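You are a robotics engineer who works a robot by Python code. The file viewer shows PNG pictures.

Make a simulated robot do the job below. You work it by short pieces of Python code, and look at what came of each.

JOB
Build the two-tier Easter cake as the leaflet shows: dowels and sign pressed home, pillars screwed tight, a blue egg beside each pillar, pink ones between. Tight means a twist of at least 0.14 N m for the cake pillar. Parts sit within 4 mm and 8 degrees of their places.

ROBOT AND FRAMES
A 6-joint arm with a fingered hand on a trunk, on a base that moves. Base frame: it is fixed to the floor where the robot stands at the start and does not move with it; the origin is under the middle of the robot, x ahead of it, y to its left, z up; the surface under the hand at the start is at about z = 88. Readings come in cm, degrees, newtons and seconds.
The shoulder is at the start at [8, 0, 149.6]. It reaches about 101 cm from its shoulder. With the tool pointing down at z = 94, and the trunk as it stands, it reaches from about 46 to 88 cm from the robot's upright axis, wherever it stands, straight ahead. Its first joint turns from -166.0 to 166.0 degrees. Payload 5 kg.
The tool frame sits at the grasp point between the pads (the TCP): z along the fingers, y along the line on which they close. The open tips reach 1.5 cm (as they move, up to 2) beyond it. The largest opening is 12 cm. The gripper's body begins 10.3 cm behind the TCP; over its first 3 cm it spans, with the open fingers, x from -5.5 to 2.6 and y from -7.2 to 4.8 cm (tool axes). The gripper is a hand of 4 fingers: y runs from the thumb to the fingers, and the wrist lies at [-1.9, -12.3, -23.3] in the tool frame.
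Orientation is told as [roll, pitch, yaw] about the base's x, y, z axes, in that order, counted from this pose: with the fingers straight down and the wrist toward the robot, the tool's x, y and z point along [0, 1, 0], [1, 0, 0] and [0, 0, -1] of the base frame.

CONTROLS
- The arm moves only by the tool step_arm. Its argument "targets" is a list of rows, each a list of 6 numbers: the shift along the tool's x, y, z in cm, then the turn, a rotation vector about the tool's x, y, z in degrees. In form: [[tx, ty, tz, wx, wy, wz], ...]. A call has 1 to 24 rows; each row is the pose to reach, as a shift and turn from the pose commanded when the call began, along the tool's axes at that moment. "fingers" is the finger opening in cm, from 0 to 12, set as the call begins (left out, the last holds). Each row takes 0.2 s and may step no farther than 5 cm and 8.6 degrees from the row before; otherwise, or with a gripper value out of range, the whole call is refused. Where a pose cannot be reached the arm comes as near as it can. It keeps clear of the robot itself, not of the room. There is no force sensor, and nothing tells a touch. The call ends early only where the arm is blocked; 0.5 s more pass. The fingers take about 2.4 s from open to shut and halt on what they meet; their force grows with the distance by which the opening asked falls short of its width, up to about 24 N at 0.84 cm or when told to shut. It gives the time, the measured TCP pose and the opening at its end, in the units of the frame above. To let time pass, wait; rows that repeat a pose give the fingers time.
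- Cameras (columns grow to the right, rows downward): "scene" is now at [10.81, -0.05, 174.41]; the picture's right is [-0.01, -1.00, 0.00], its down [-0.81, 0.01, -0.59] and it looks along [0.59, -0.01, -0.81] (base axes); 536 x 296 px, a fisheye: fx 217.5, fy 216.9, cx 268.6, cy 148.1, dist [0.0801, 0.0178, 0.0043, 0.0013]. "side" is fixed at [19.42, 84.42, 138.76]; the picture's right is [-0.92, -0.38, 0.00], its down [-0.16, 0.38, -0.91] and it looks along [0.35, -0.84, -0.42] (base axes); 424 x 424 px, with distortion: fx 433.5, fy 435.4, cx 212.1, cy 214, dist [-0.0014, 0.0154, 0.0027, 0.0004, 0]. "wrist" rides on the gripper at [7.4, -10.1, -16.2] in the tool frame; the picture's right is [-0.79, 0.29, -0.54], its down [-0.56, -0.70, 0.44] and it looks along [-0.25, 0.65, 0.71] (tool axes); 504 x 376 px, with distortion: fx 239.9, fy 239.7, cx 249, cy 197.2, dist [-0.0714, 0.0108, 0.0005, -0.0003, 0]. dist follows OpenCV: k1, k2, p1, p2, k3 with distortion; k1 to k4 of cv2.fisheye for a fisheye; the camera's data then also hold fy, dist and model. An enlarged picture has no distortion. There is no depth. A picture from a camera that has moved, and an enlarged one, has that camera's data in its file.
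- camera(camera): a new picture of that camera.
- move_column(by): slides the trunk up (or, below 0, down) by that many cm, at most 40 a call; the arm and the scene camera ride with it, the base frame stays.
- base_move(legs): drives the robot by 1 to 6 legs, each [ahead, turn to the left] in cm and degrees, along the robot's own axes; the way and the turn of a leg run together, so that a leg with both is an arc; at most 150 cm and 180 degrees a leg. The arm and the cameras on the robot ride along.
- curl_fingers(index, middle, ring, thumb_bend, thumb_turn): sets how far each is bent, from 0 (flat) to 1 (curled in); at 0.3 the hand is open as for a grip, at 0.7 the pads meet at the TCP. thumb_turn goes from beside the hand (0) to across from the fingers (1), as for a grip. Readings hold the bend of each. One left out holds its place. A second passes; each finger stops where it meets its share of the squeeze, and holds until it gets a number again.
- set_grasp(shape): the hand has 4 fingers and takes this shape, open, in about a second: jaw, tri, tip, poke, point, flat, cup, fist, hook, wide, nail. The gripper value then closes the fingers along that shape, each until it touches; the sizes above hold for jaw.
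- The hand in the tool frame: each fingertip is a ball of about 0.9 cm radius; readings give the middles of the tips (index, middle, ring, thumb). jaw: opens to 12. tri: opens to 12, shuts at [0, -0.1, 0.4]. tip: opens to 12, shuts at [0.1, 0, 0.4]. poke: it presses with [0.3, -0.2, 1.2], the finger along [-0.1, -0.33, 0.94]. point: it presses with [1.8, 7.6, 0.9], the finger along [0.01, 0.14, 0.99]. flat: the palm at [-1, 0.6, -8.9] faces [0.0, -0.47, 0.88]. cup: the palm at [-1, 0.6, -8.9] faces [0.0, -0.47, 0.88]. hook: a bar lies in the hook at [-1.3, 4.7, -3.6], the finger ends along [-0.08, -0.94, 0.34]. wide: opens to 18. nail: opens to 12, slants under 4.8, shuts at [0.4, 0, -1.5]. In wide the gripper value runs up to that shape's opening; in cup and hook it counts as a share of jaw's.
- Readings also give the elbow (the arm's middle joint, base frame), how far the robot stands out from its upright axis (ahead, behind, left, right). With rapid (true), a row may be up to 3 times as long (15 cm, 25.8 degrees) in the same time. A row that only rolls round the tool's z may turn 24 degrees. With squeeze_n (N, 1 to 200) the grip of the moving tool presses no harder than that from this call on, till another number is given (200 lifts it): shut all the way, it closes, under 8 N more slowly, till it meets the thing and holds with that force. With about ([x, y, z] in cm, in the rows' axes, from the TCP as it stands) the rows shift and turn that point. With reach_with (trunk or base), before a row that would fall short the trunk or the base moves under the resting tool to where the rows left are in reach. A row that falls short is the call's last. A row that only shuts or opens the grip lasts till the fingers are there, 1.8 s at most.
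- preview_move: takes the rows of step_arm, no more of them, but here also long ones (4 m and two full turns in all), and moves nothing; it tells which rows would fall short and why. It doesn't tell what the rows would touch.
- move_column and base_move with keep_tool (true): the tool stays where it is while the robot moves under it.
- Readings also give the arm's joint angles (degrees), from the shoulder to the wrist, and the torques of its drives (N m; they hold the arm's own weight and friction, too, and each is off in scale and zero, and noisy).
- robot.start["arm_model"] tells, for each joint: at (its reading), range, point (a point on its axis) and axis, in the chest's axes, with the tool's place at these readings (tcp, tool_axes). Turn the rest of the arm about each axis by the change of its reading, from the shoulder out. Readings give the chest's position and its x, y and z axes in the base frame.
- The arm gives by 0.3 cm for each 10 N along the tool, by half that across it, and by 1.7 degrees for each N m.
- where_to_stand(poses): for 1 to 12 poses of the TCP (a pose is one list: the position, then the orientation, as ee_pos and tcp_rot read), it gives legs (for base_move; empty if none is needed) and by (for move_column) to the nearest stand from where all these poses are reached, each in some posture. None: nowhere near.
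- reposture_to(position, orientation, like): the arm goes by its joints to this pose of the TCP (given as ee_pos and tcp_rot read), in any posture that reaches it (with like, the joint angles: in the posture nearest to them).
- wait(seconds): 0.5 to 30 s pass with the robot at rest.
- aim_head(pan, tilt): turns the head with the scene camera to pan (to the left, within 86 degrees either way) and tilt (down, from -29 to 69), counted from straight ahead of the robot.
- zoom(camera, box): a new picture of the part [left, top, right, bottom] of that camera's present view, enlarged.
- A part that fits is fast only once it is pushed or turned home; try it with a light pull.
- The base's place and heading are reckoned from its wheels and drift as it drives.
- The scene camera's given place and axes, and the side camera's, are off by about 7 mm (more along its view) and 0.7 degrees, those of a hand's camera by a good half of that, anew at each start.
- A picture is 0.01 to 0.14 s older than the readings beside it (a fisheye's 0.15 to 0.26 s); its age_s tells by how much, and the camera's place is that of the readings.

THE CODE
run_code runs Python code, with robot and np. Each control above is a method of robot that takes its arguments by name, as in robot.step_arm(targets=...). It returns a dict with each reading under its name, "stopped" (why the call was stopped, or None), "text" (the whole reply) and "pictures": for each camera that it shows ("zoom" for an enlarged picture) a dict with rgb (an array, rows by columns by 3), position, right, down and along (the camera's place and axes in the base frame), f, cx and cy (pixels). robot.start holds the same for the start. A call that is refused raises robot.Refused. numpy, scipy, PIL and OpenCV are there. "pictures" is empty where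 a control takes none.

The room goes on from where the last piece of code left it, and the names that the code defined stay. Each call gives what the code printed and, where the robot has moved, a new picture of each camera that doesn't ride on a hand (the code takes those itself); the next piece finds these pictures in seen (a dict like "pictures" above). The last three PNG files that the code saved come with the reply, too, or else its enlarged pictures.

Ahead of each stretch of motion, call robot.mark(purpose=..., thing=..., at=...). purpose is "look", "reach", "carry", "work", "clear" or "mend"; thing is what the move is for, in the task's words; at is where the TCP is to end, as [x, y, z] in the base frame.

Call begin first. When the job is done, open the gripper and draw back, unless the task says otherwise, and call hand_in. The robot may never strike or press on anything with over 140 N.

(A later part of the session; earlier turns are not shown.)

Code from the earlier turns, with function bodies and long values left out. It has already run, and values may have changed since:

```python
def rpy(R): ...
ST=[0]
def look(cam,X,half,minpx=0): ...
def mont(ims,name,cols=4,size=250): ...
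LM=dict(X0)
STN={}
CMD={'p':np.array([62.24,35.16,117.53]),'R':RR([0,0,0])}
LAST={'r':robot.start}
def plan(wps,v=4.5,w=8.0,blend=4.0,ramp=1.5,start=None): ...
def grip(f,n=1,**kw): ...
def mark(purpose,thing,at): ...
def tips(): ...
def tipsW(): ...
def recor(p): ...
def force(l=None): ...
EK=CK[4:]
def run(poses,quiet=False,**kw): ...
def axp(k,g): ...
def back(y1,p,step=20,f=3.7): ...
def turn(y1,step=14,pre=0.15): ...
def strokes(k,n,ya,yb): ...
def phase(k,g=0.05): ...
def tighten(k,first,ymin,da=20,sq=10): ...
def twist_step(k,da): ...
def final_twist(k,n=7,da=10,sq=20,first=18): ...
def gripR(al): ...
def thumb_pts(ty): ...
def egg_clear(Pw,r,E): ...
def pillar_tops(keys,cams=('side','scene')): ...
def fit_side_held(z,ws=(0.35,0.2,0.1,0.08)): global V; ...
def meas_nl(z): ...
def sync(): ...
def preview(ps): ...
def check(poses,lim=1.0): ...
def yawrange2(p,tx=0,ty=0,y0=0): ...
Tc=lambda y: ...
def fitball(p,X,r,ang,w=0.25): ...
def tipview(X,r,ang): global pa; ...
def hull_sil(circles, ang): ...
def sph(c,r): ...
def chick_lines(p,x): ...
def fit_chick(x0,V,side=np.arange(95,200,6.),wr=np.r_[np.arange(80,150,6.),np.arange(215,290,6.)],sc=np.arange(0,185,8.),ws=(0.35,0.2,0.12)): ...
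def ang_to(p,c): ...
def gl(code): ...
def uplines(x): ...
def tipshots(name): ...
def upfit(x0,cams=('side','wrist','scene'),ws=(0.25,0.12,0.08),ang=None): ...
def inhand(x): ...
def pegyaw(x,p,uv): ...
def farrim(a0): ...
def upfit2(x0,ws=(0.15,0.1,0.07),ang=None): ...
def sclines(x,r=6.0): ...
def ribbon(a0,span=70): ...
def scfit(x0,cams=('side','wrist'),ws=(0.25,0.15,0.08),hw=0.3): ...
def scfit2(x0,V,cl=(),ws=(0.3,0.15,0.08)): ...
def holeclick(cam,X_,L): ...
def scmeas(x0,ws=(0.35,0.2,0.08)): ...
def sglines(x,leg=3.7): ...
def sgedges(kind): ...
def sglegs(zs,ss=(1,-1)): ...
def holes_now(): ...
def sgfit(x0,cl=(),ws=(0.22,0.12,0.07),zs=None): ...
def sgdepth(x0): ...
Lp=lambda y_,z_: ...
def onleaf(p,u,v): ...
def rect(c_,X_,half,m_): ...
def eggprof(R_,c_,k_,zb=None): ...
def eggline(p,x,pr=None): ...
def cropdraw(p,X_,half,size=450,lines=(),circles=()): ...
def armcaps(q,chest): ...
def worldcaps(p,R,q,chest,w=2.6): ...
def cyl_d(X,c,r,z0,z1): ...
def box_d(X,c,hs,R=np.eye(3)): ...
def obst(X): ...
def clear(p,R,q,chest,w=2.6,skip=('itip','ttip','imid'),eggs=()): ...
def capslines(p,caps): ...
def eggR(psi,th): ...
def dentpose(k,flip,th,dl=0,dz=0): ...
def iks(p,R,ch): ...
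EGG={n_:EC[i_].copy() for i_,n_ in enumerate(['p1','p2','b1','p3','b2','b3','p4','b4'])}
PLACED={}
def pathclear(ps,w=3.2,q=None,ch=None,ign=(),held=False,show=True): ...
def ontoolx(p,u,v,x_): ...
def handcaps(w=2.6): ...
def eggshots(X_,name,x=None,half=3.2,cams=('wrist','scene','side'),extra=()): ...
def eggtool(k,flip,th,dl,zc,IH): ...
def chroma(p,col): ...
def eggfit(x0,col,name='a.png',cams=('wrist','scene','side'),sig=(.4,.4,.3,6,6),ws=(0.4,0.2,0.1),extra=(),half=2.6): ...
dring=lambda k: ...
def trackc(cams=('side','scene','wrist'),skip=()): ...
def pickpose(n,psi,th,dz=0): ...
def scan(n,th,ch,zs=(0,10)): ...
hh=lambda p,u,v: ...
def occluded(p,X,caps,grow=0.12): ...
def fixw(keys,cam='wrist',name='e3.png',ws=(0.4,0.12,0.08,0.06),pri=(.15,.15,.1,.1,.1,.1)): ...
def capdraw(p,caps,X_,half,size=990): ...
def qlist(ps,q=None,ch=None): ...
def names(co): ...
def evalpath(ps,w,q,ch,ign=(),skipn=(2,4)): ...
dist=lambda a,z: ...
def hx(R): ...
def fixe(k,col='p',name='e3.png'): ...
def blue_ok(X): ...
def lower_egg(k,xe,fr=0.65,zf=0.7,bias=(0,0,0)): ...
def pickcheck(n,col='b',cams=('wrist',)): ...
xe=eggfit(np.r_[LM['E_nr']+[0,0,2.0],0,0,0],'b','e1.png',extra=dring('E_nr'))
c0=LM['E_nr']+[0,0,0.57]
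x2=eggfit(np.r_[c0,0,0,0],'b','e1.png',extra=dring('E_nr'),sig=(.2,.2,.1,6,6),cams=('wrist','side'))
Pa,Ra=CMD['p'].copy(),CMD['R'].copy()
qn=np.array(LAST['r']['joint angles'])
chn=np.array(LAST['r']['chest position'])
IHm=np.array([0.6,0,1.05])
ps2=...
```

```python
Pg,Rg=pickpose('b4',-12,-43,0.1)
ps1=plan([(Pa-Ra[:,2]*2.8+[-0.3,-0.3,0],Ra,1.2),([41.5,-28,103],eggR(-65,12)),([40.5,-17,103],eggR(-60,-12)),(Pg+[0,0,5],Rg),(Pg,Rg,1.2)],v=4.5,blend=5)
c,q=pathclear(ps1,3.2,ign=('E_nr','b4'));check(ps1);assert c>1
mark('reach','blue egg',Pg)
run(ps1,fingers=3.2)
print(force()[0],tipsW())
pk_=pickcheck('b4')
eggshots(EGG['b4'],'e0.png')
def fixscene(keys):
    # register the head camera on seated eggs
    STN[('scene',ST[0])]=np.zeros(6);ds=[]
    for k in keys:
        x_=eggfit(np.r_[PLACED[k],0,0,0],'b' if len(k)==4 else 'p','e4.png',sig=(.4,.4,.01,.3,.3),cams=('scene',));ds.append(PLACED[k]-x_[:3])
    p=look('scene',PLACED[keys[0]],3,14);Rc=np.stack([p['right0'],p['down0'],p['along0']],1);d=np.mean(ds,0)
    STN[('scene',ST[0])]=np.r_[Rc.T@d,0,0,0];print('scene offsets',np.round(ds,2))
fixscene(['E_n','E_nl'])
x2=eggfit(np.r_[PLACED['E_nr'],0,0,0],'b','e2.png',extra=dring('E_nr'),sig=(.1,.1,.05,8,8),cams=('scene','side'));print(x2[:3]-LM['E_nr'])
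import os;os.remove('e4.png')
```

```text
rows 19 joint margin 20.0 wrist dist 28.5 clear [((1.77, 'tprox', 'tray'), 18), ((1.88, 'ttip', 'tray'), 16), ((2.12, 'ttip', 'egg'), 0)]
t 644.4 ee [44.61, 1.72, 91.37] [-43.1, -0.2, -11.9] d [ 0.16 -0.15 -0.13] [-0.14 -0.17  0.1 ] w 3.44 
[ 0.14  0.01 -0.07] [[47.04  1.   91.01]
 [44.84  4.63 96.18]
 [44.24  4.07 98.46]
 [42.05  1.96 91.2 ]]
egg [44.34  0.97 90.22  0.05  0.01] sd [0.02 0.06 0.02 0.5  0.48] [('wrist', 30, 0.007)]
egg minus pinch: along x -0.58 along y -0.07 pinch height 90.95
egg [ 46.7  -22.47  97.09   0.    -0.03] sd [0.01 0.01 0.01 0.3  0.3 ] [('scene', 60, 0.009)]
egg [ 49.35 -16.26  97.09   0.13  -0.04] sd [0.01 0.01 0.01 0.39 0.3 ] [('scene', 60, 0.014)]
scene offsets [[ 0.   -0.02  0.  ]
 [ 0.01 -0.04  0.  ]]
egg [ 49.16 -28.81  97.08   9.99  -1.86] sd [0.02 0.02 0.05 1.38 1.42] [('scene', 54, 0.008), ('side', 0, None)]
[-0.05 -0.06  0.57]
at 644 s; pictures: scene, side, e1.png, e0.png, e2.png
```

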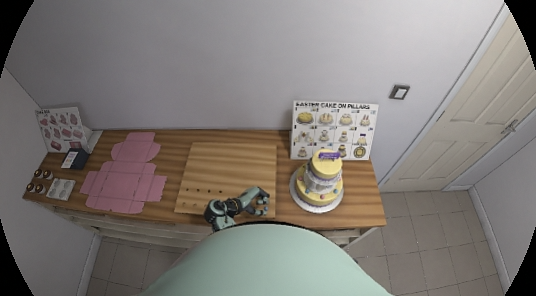

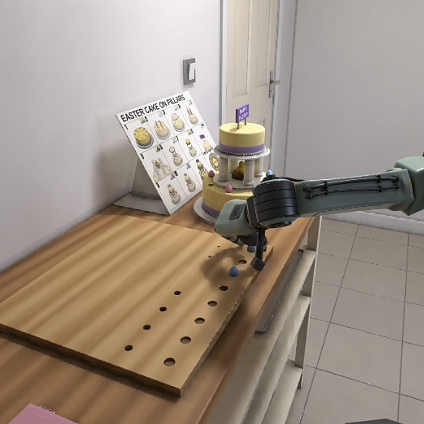

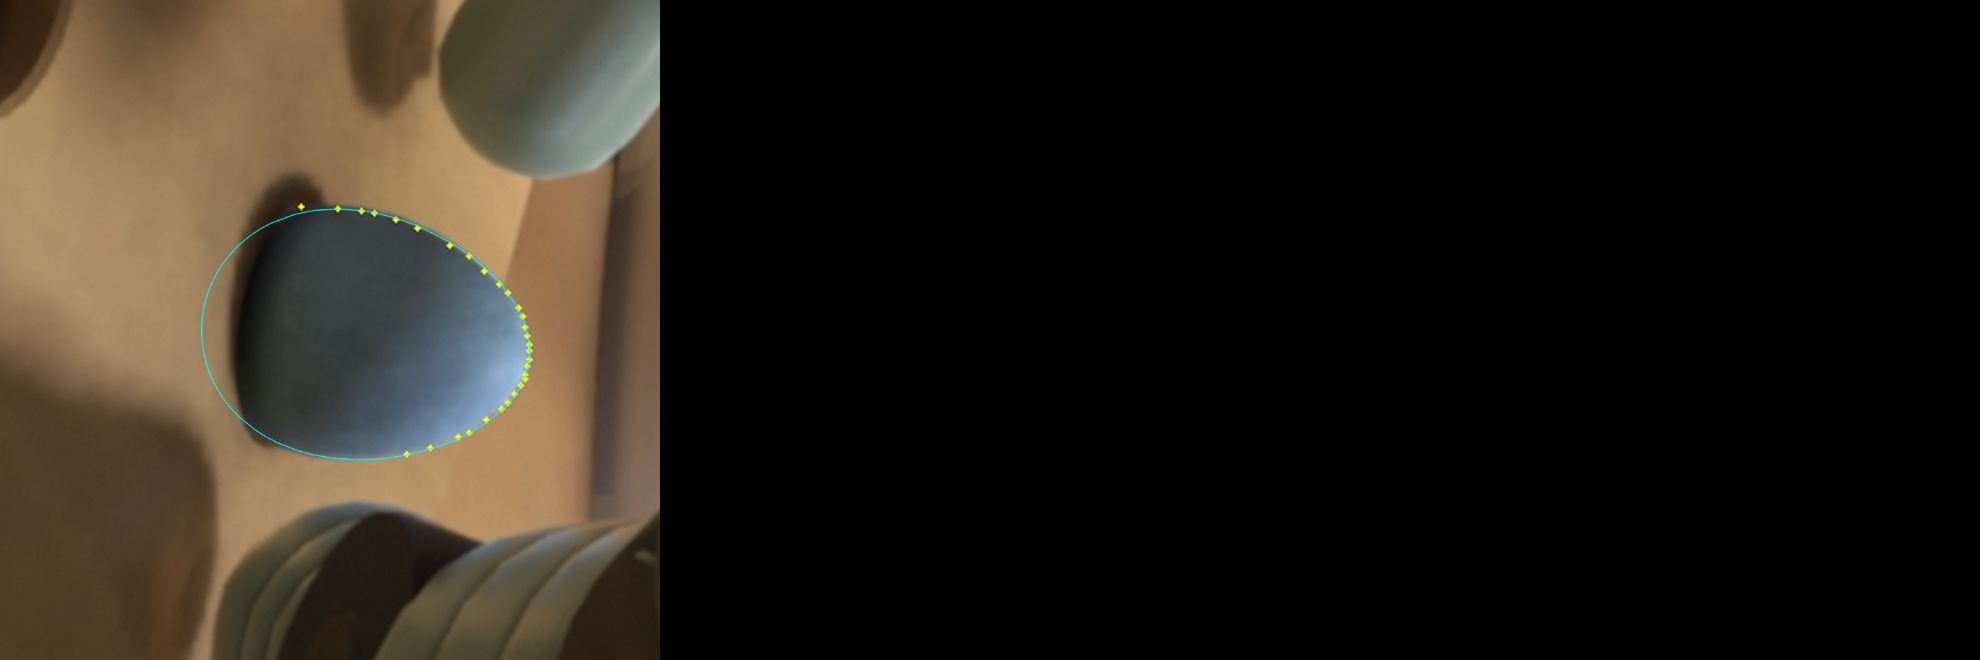

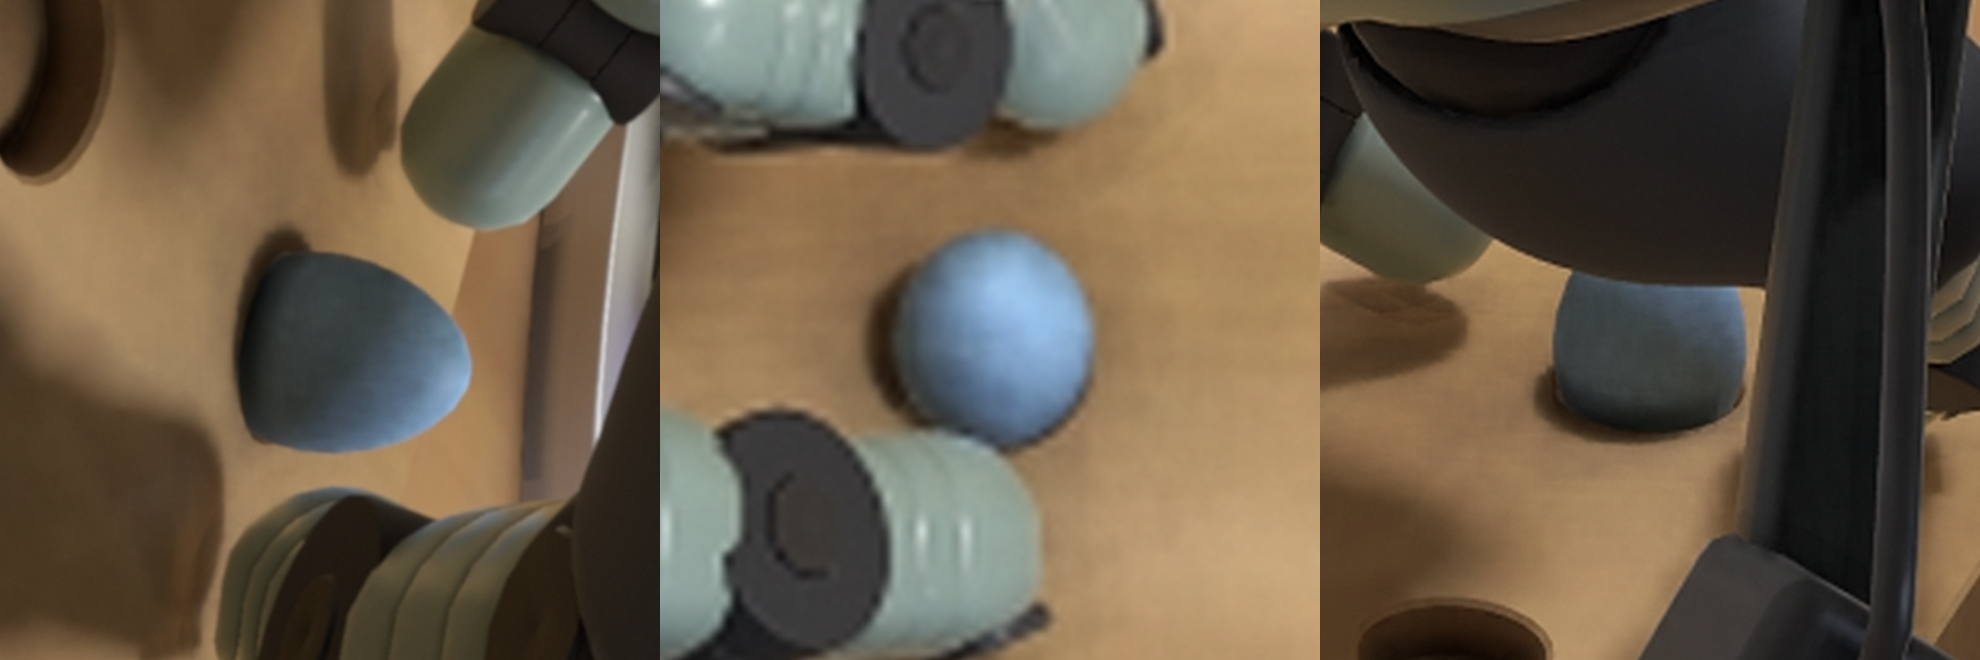

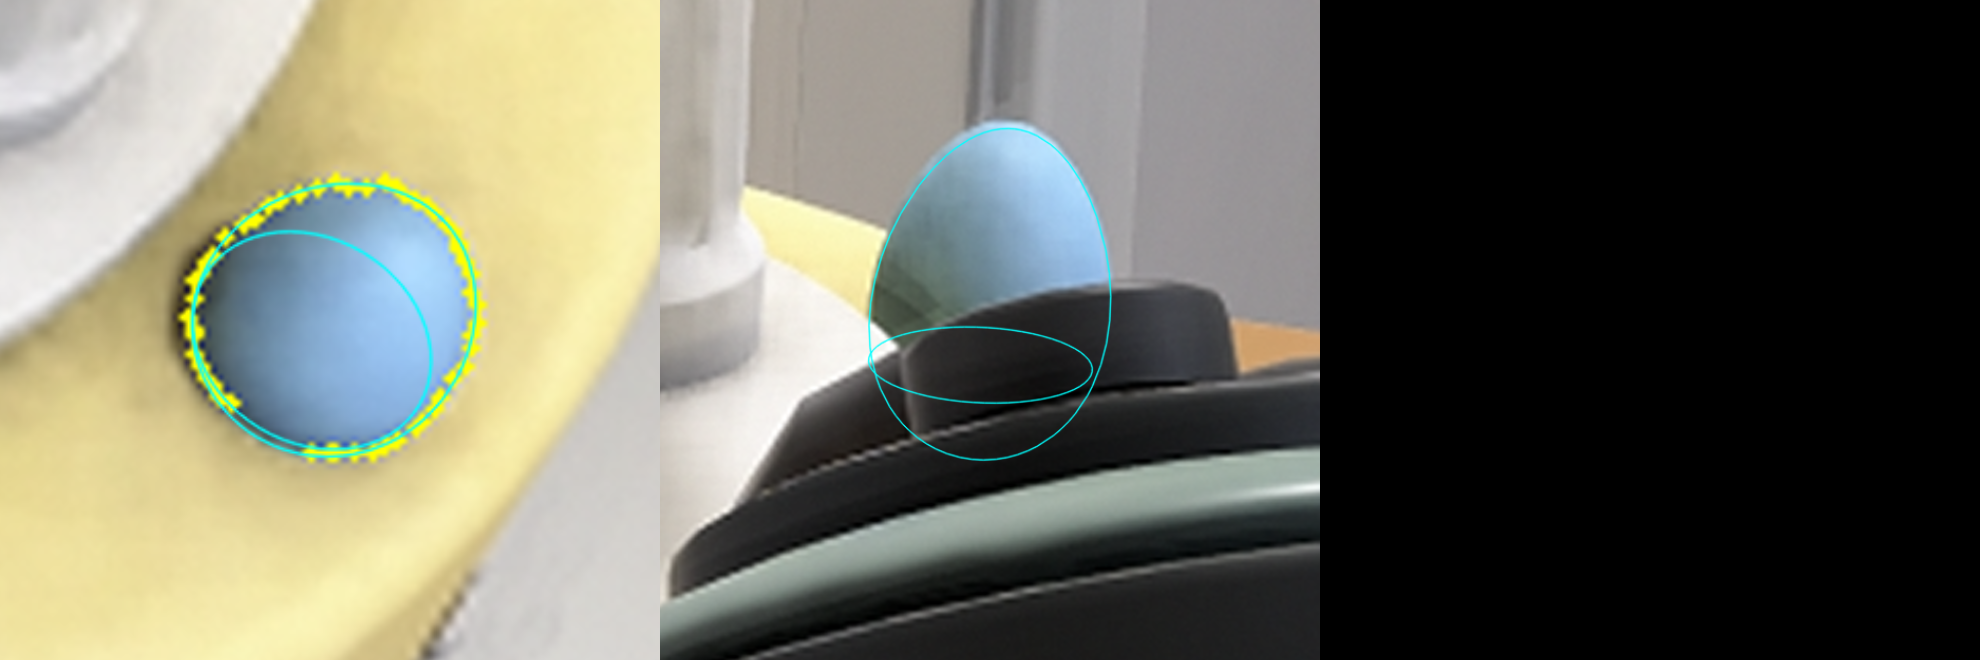

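```python
Pg=CMD['p']-0.14*hx(Rg)-0.14*pk_[3]+[0,0,-0.18]
run([(Pg,Rg)]*5,fingers=0.65,squeeze_n=3)
print(force()[0],tipsW(),tips())
V_=eggshots(EGG['b4'],'e0.png',half=2.6)
```

```text
t 645.9 ee [44.46, 1.8, 91.35] [-43.1, -0.3, -11.9] d [0.17 0.04 0.03] [-0.16 -0.27  0.1 ] w 1.71 
[ 0.47  0.05 -0.3 ] [[45.99  1.34 90.96]
 [44.8   5.32 96.59]
 [44.29  4.45 98.95]
 [42.8   1.96 91.1 ]] [[ 0.17  1.59  0.38]
 [-1.02 -0.37 -6.23]
 [-3.33 -0.67 -7.3 ]
 [ 0.03 -1.66  0.3 ]]
at 646 s; pictures: scene, side, e0.png
```

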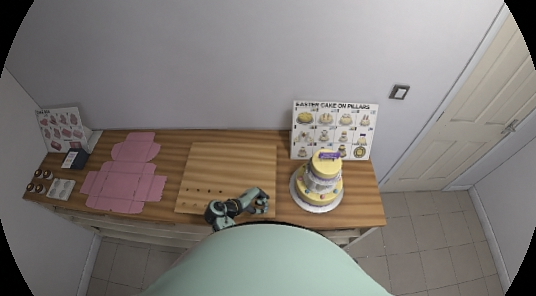

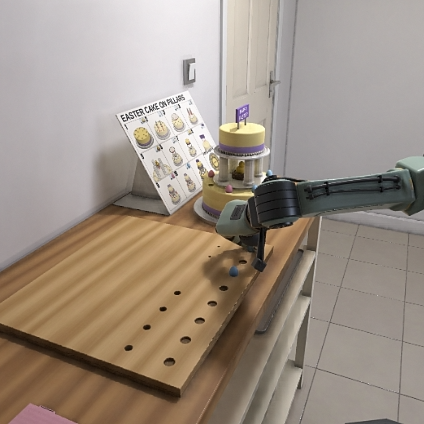

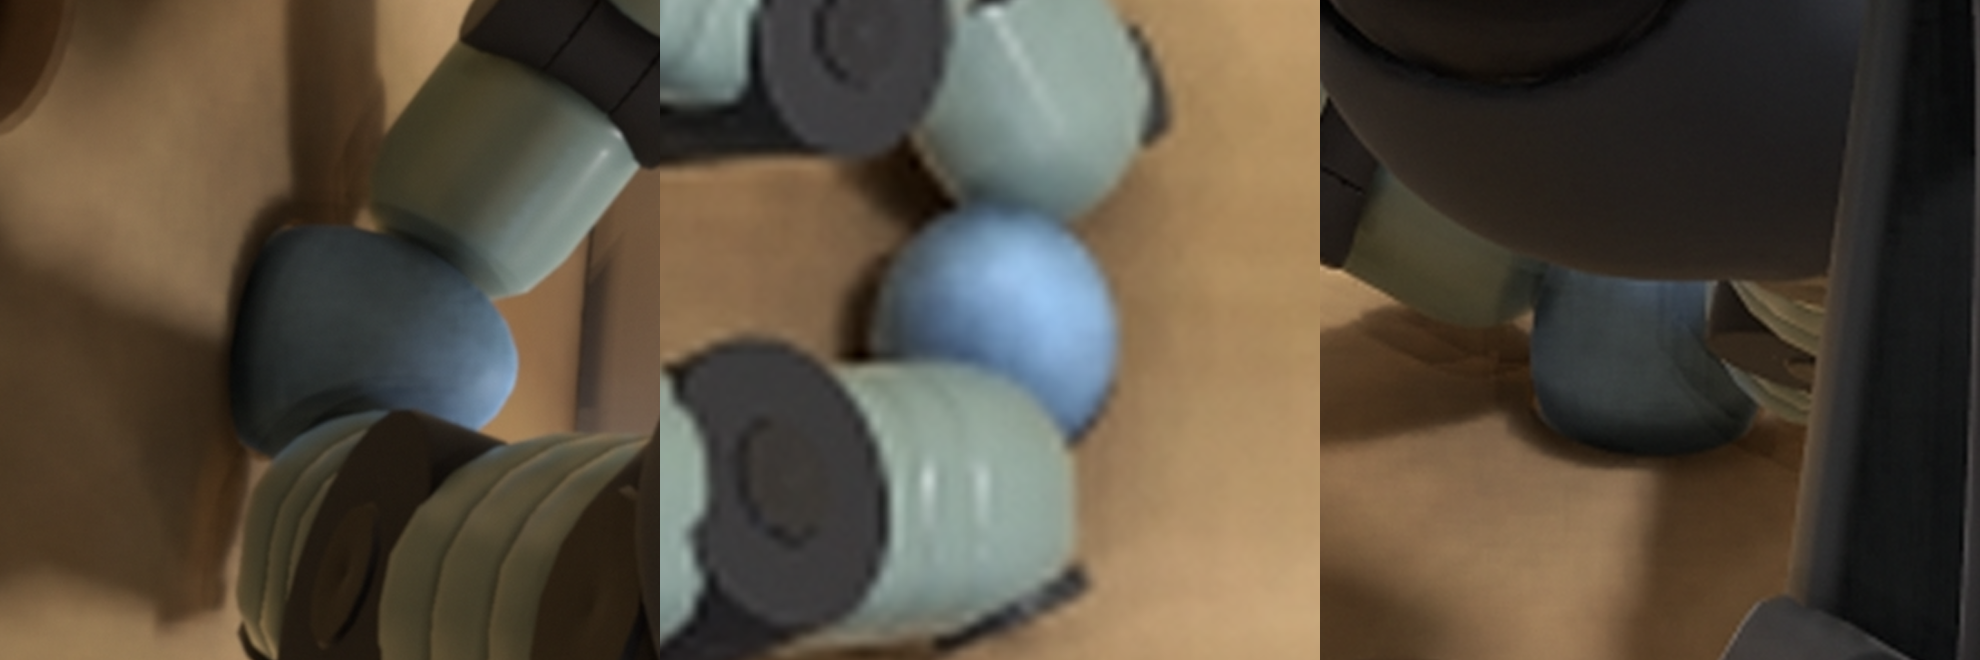

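```python
IHe=(EGG['b4']+[-0.05,-0.05,0]-CMD['p'])@CMD['R']; e0=EGG.pop('b4')
Ph,Rh=eggtool('E_fl',-1,43,12,2.0,IHe)
mark('carry','blue egg',Ph)
ps2=plan([(Pg+[0,0,2.0],Rg,0.8),(Pg+[0.5,0,5.0],Rg,2.0),([56,-3,101],eggR(-22,-43)),(Ph+[2.0,3.0,1.5],Rh,2.0),(Ph,Rh,1.2)],v=4,blend=5)
c,q=pathclear(ps2,1.2);check(ps2);assert c>0.5
run(ps2)
print(force()[0],tips())
pw=recor(look('wrist',LM['E_fl']+[0,0,1],10,12))
mont([cropdraw(pw,LM['E_fl']+[0,0,1],10,900,sum([dring(k) for k in EK],[]))],'e2.png',1,900)
fixw(['E_fl'],ws=(0.4,0.12,0.08),pri=(.2,.2,.15,.07,.07,.07))
xe=eggfit(np.r_[LM['E_fl']+[0,0,2.0],0,0,0],'b','e1.png',extra=dring('E_fl'));print(xe[:3]-LM['E_fl'])
```

```text
rows 18 joint margin 23.2 wrist dist 33.0 clear [((0.92, 'rdist', 'uplate'), 17), ((1.27, 'rdist', 'uplate'), 16), ((1.84, 'tprox', 'tray'), 0)]
t 650.2 ee [62.0, -16.0, 99.68] [-43.2, -0.2, -33.7] d [0.12 0.03 0.05] [-0.28 -0.06 -0.05] w 1.53 
[0.86 0.86 0.24] [[ 0.17  1.59  0.38]
 [-1.06 -0.39 -6.29]
 [-3.33 -0.67 -7.3 ]
 [ 0.03 -1.66  0.3 ]]
station [-0.08 -0.2  -0.12  0.01 -0.    0.  ] [('E_fl', 60)] 0.0050295921810566135
egg [ 61.92 -16.27  98.47   3.35   0.32] sd [0.01 0.02 0.01 1.96 0.91] [('wrist', 38, 0.005), ('scene', 17, 0.006), ('side', 21, 0.007)]
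[0.11 0.17 1.95]
at 650 s; pictures: scene, side, e2.png, e3.png, e1.png
```

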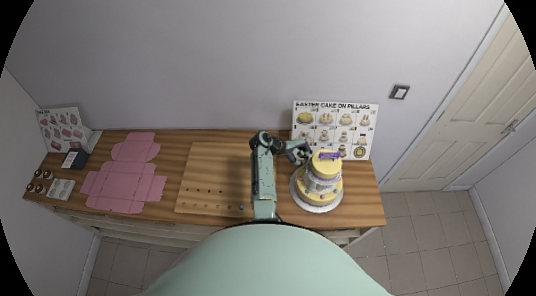

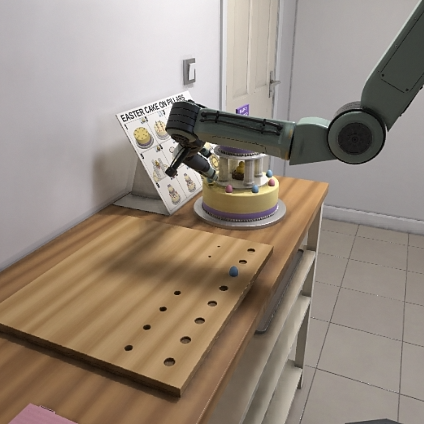

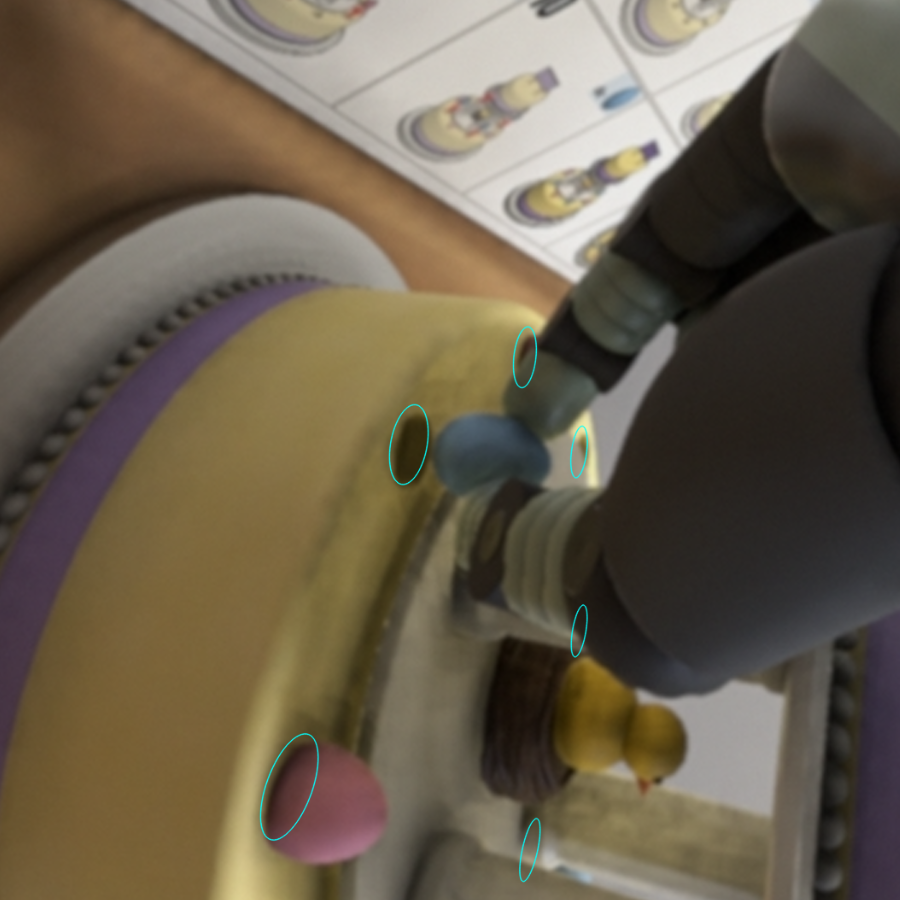

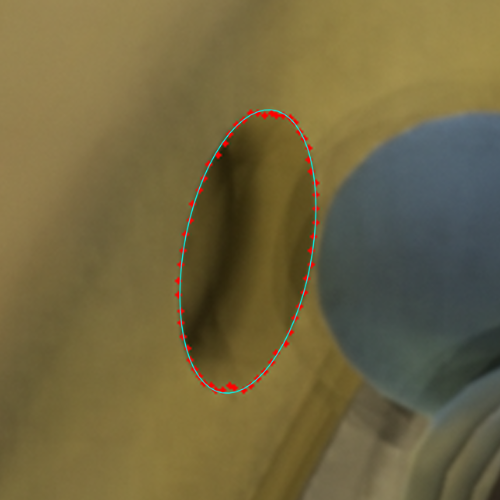

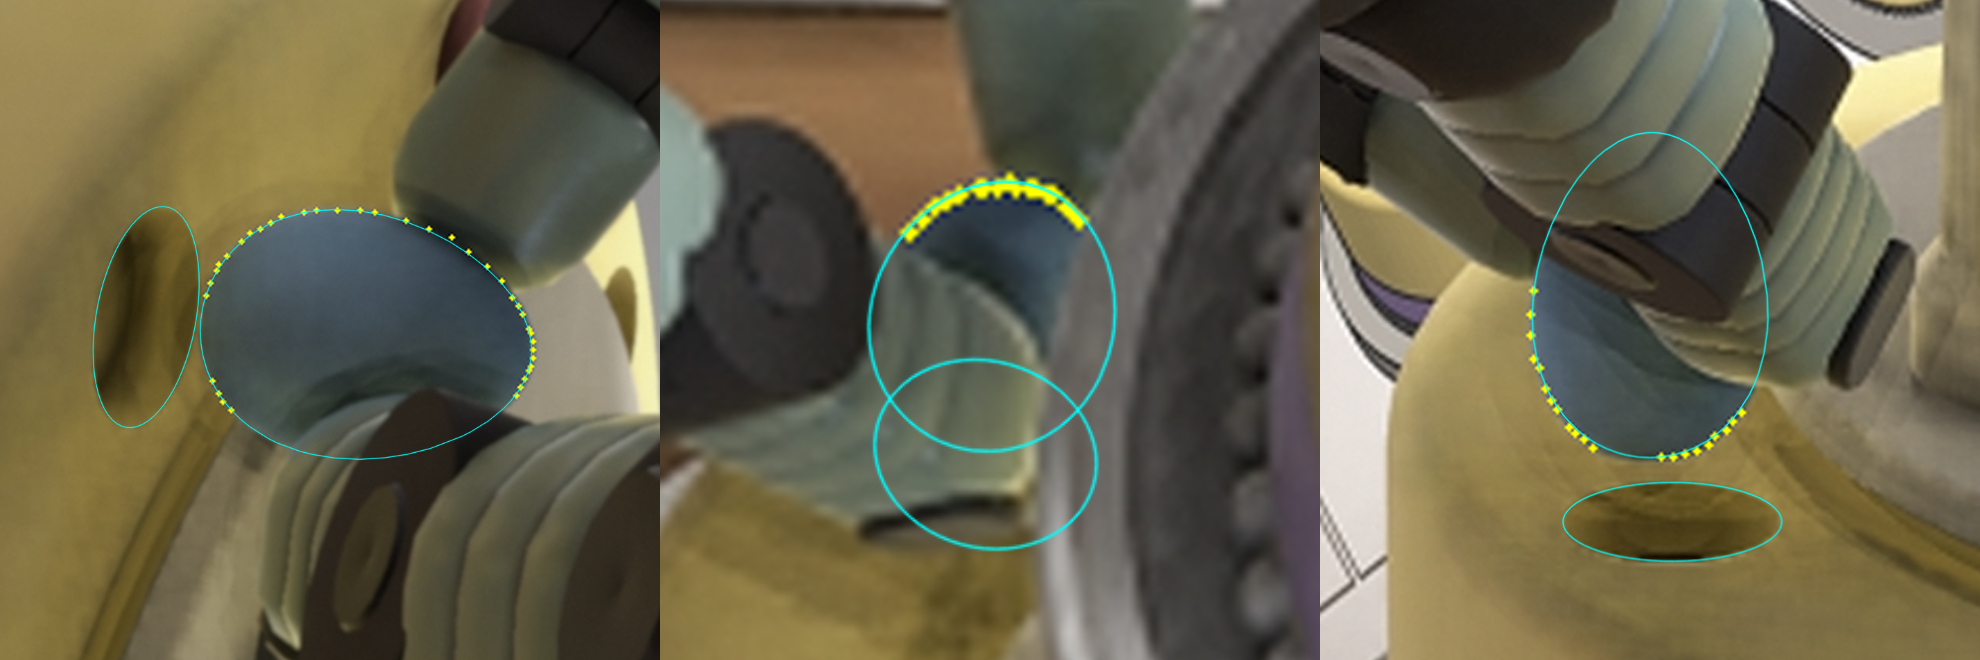

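```python
x_=eggfit(np.r_[PLACED['E_l'],0,0,0],'p','e2.png',extra=dring('E_l'),sig=(.1,.1,.05,8,8));print('E_l',x_[:3]-LM['E_l'])
lower_egg('E_fl',xe,fr=0.7,zf=0.62)
fixe('E_l')
c0=LM['E_fl']+[0,0,0.62]
x2=eggfit(np.r_[c0,0,0,0],'b','e1.png',extra=dring('E_fl'),sig=(.2,.2,.1,4,4));print(x2[:3]-LM['E_fl'])
```

```text
egg [ 55.6  -13.73  97.14  -4.04  -0.7 ] sd [0.   0.01 0.01 1.06 0.79] [('wrist', 41, 0.012), ('scene', 60, 0.014), ('side', 38, 0.005)]
E_l [-0.01  0.07  0.62]
rows 2 joint margin 31.6 wrist dist 51.7 clear [((0.92, 'rdist', 'uplate'), 0), ((1.13, 'rdist', 'uplate'), 1)]
t 651.5 ee [61.92, -16.18, 98.36] [-44.8, -1.7, -33.3] d [ 0.16 -0.03  0.07] [-0.1  -0.19  0.33] w 1.53 
[ 0.31 -0.05 -0.81]
egg [ 55.3  -13.96  97.09  -0.03  -0.02] sd [0.01 0.03 0.01 0.3  0.28] [('wrist', 39, 0.007)]
true hand minus reading [ 0.22 -0.05 -0.09]
egg [ 61.88 -16.45  97.26   0.21  -3.85] sd [0.02 0.03 0.03 2.73 1.89] [('wrist', 26, 0.003), ('scene', 15, 0.017), ('side', 7, 0.005)]
[ 0.08 -0.01  0.74]
at 652 s; pictures: scene, side, e2.png, e3.png, e1.png
```

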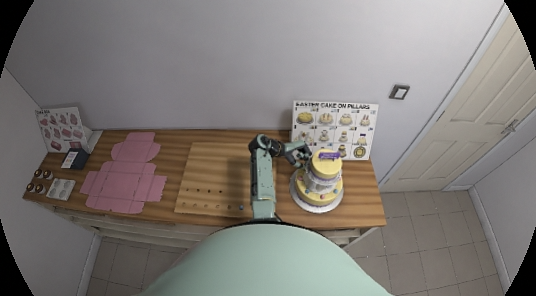

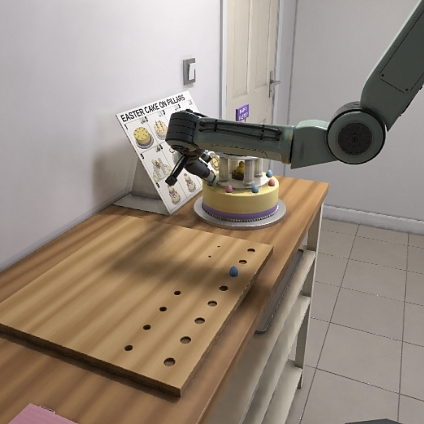

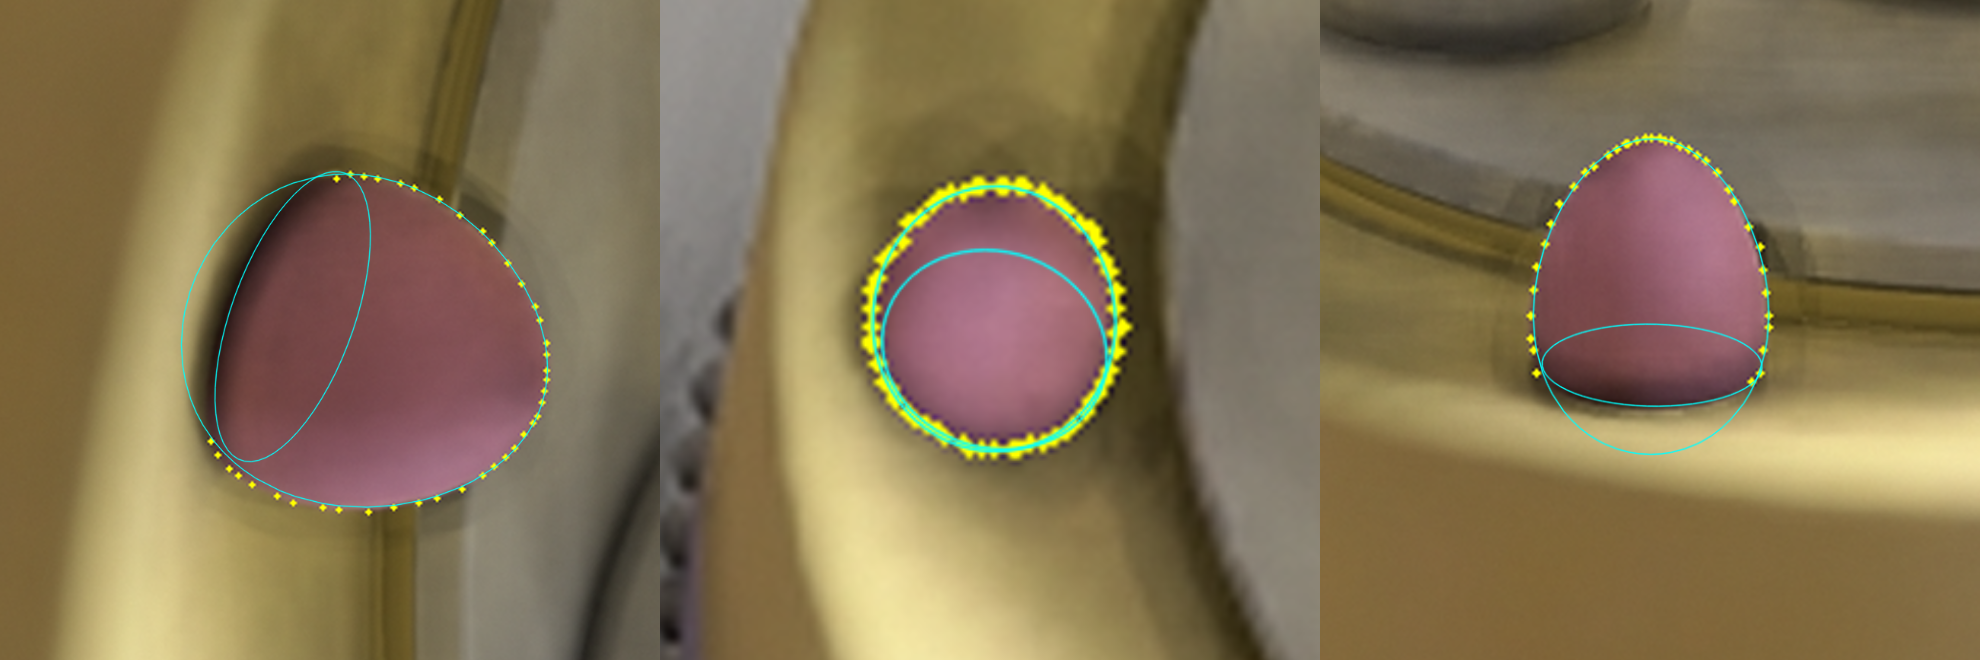

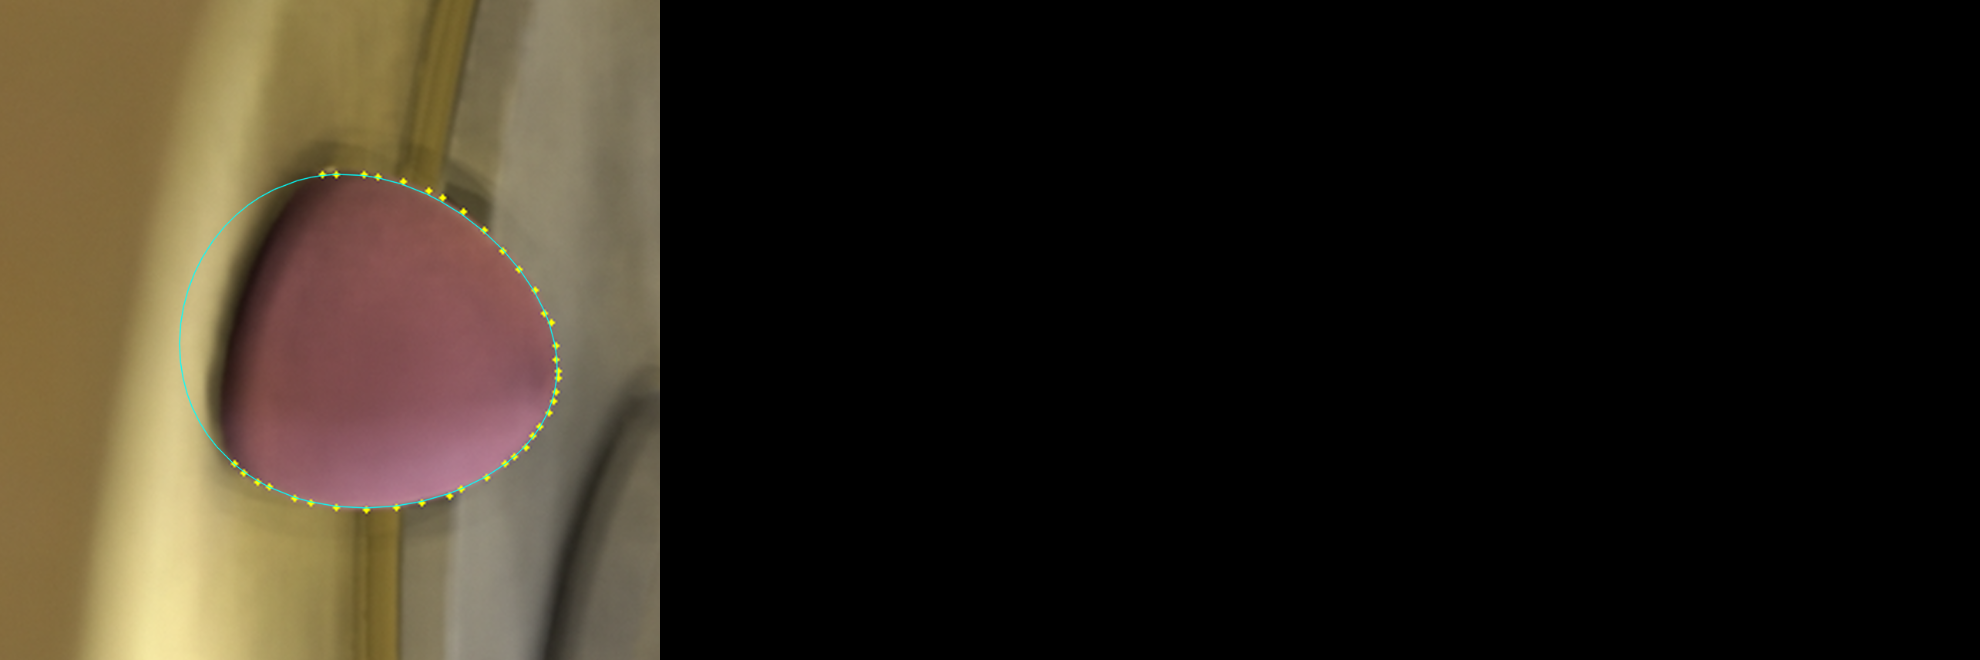

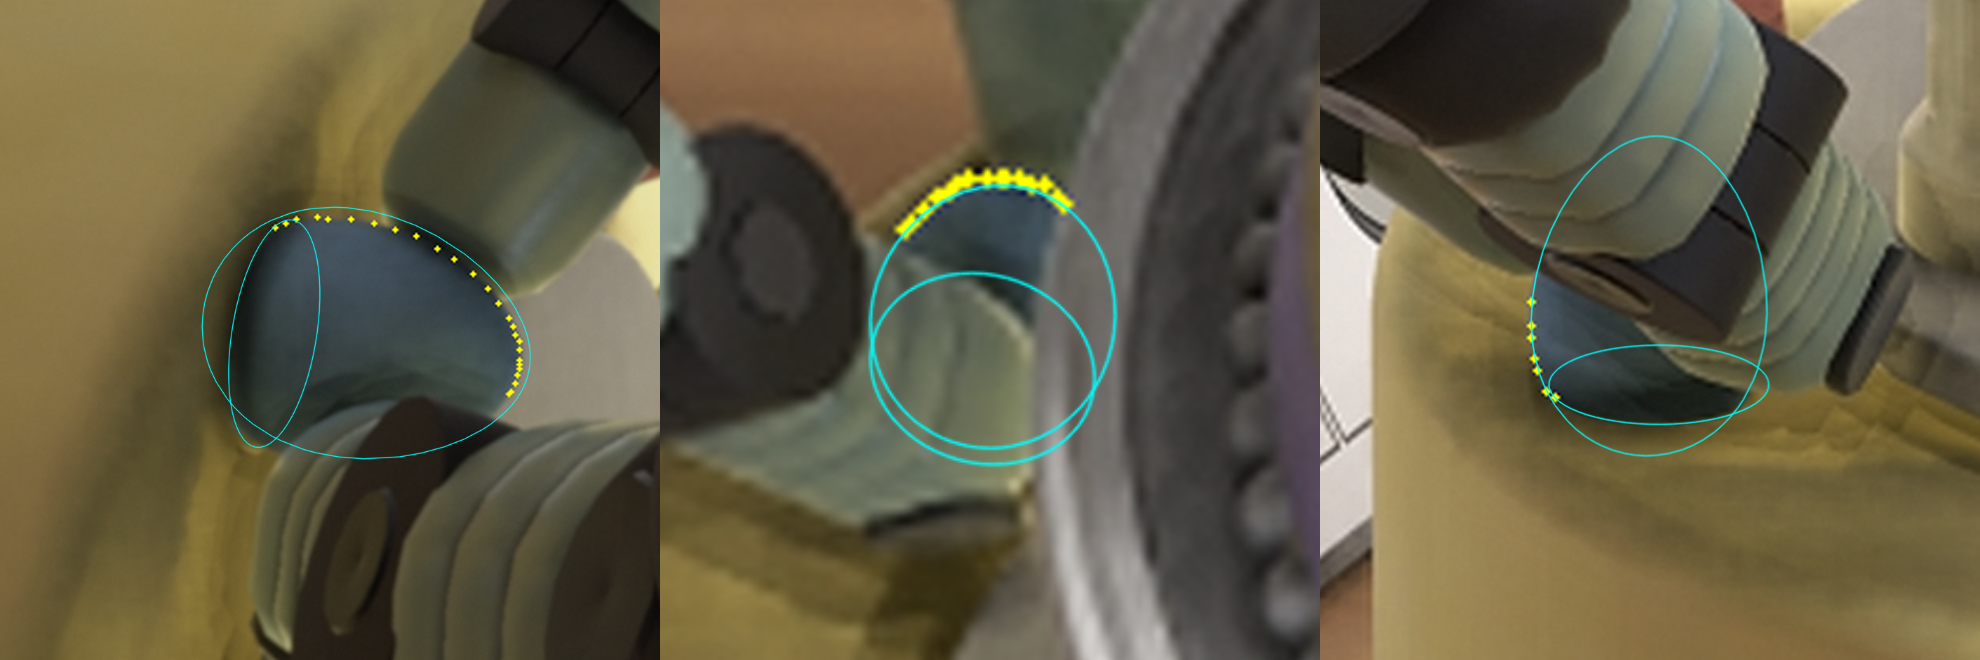

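```python
mark('clear','blue egg',CMD['p'])
grip(2.8)
fixe('E_l')
c0=LM['E_fl']+[0,0,0.58]
x2=eggfit(np.r_[c0,0,0,0],'b','e1.png',extra=dring('E_fl'),sig=(.2,.2,.1,6,6));print(x2[:3]-LM['E_fl'])
PLACED['E_fl']=c0
Pa,Ra=CMD['p'].copy(),CMD['R'].copy();qn=np.array(LAST['r']['joint angles']);chn=np.array(LAST['r']['chest position'])
IHp=np.array([-0.2,0,1.25])
for th,dl in ((18,-14),(20,-15),(17,-10),(16,-12)):
    Ph,Rh=eggtool('E_fr',1,th,dl,2.0,IHp);o=[]
    for dp in ([0,0,0],[0,0,-1.4],[0.5,0,-1.4],[1.0,-1.0,2.0],[-1,-3,1.5]):
        q=iks(Ph+dp,Rh,chn);o.append(None if q is None else (round(q[3]),clear(Ph+dp,Rh,q,chn,2.8,eggs=list(PLACED.values()))))
    print(th,dl,rpy(Rh).round(),o)
```

```text
t 653.0 ee [61.91, -16.19, 98.37] [-44.8, -1.7, -33.3] d [ 0.15 -0.04  0.08] [-0.1  -0.19  0.33] w 2.86 
egg [ 55.31 -13.95  97.09  -0.05  -0.05] sd [0.01 0.03 0.01 0.31 0.29] [('wrist', 39, 0.005)]
true hand minus reading [ 0.21 -0.05 -0.09]
egg [ 61.8  -16.43  97.09  -0.03  -0.97] sd [0.02 0.02 0.03 2.86 1.96] [('wrist', 29, 0.003), ('scene', 19, 0.011), ('side', 6, 0.005)]
[0.   0.01 0.57]
18 -14 [18.  0. 30.] [(40, (1.3, 'tmeta', 'uplate')), (36, (1.38, 'tmeta', 'uplate')), (33, (1.53, 'tmeta', 'uplate')), (38, (1.89, 'tprox', 'uplate')), (37, (2.92, 'ttip', 'egg'))]
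20 -15 [20.  0. 29.] [(36, (1.45, 'tprox', 'uplate')), (31, (1.55, 'tmeta', 'uplate')), (28, (1.71, 'tmeta', 'uplate')), (34, (1.95, 'tprox', 'uplate')), (32, (2.91, 'ttip', 'egg'))]
17 -10 [17.  0. 34.] [(37, (1.46, 'tmeta', 'uplate')), (32, (1.52, 'tmeta', 'uplate')), (29, (1.69, 'tmeta', 'uplate')), (35, (2.07, 'tprox', 'uplate')), (34, (2.66, 'imid', 'uplate'))]
16 -12 [16.  0. 32.] [(43, (1.2, 'tmeta', 'uplate')), (39, (1.27, 'tmeta', 'uplate')), (36, (1.42, 'tmeta', 'uplate')), (41, (1.9, 'tprox', 'uplate')), (40, (2.72, 'imid', 'uplate'))]
at 653 s; pictures: scene, side, e3.png, e1.png
```

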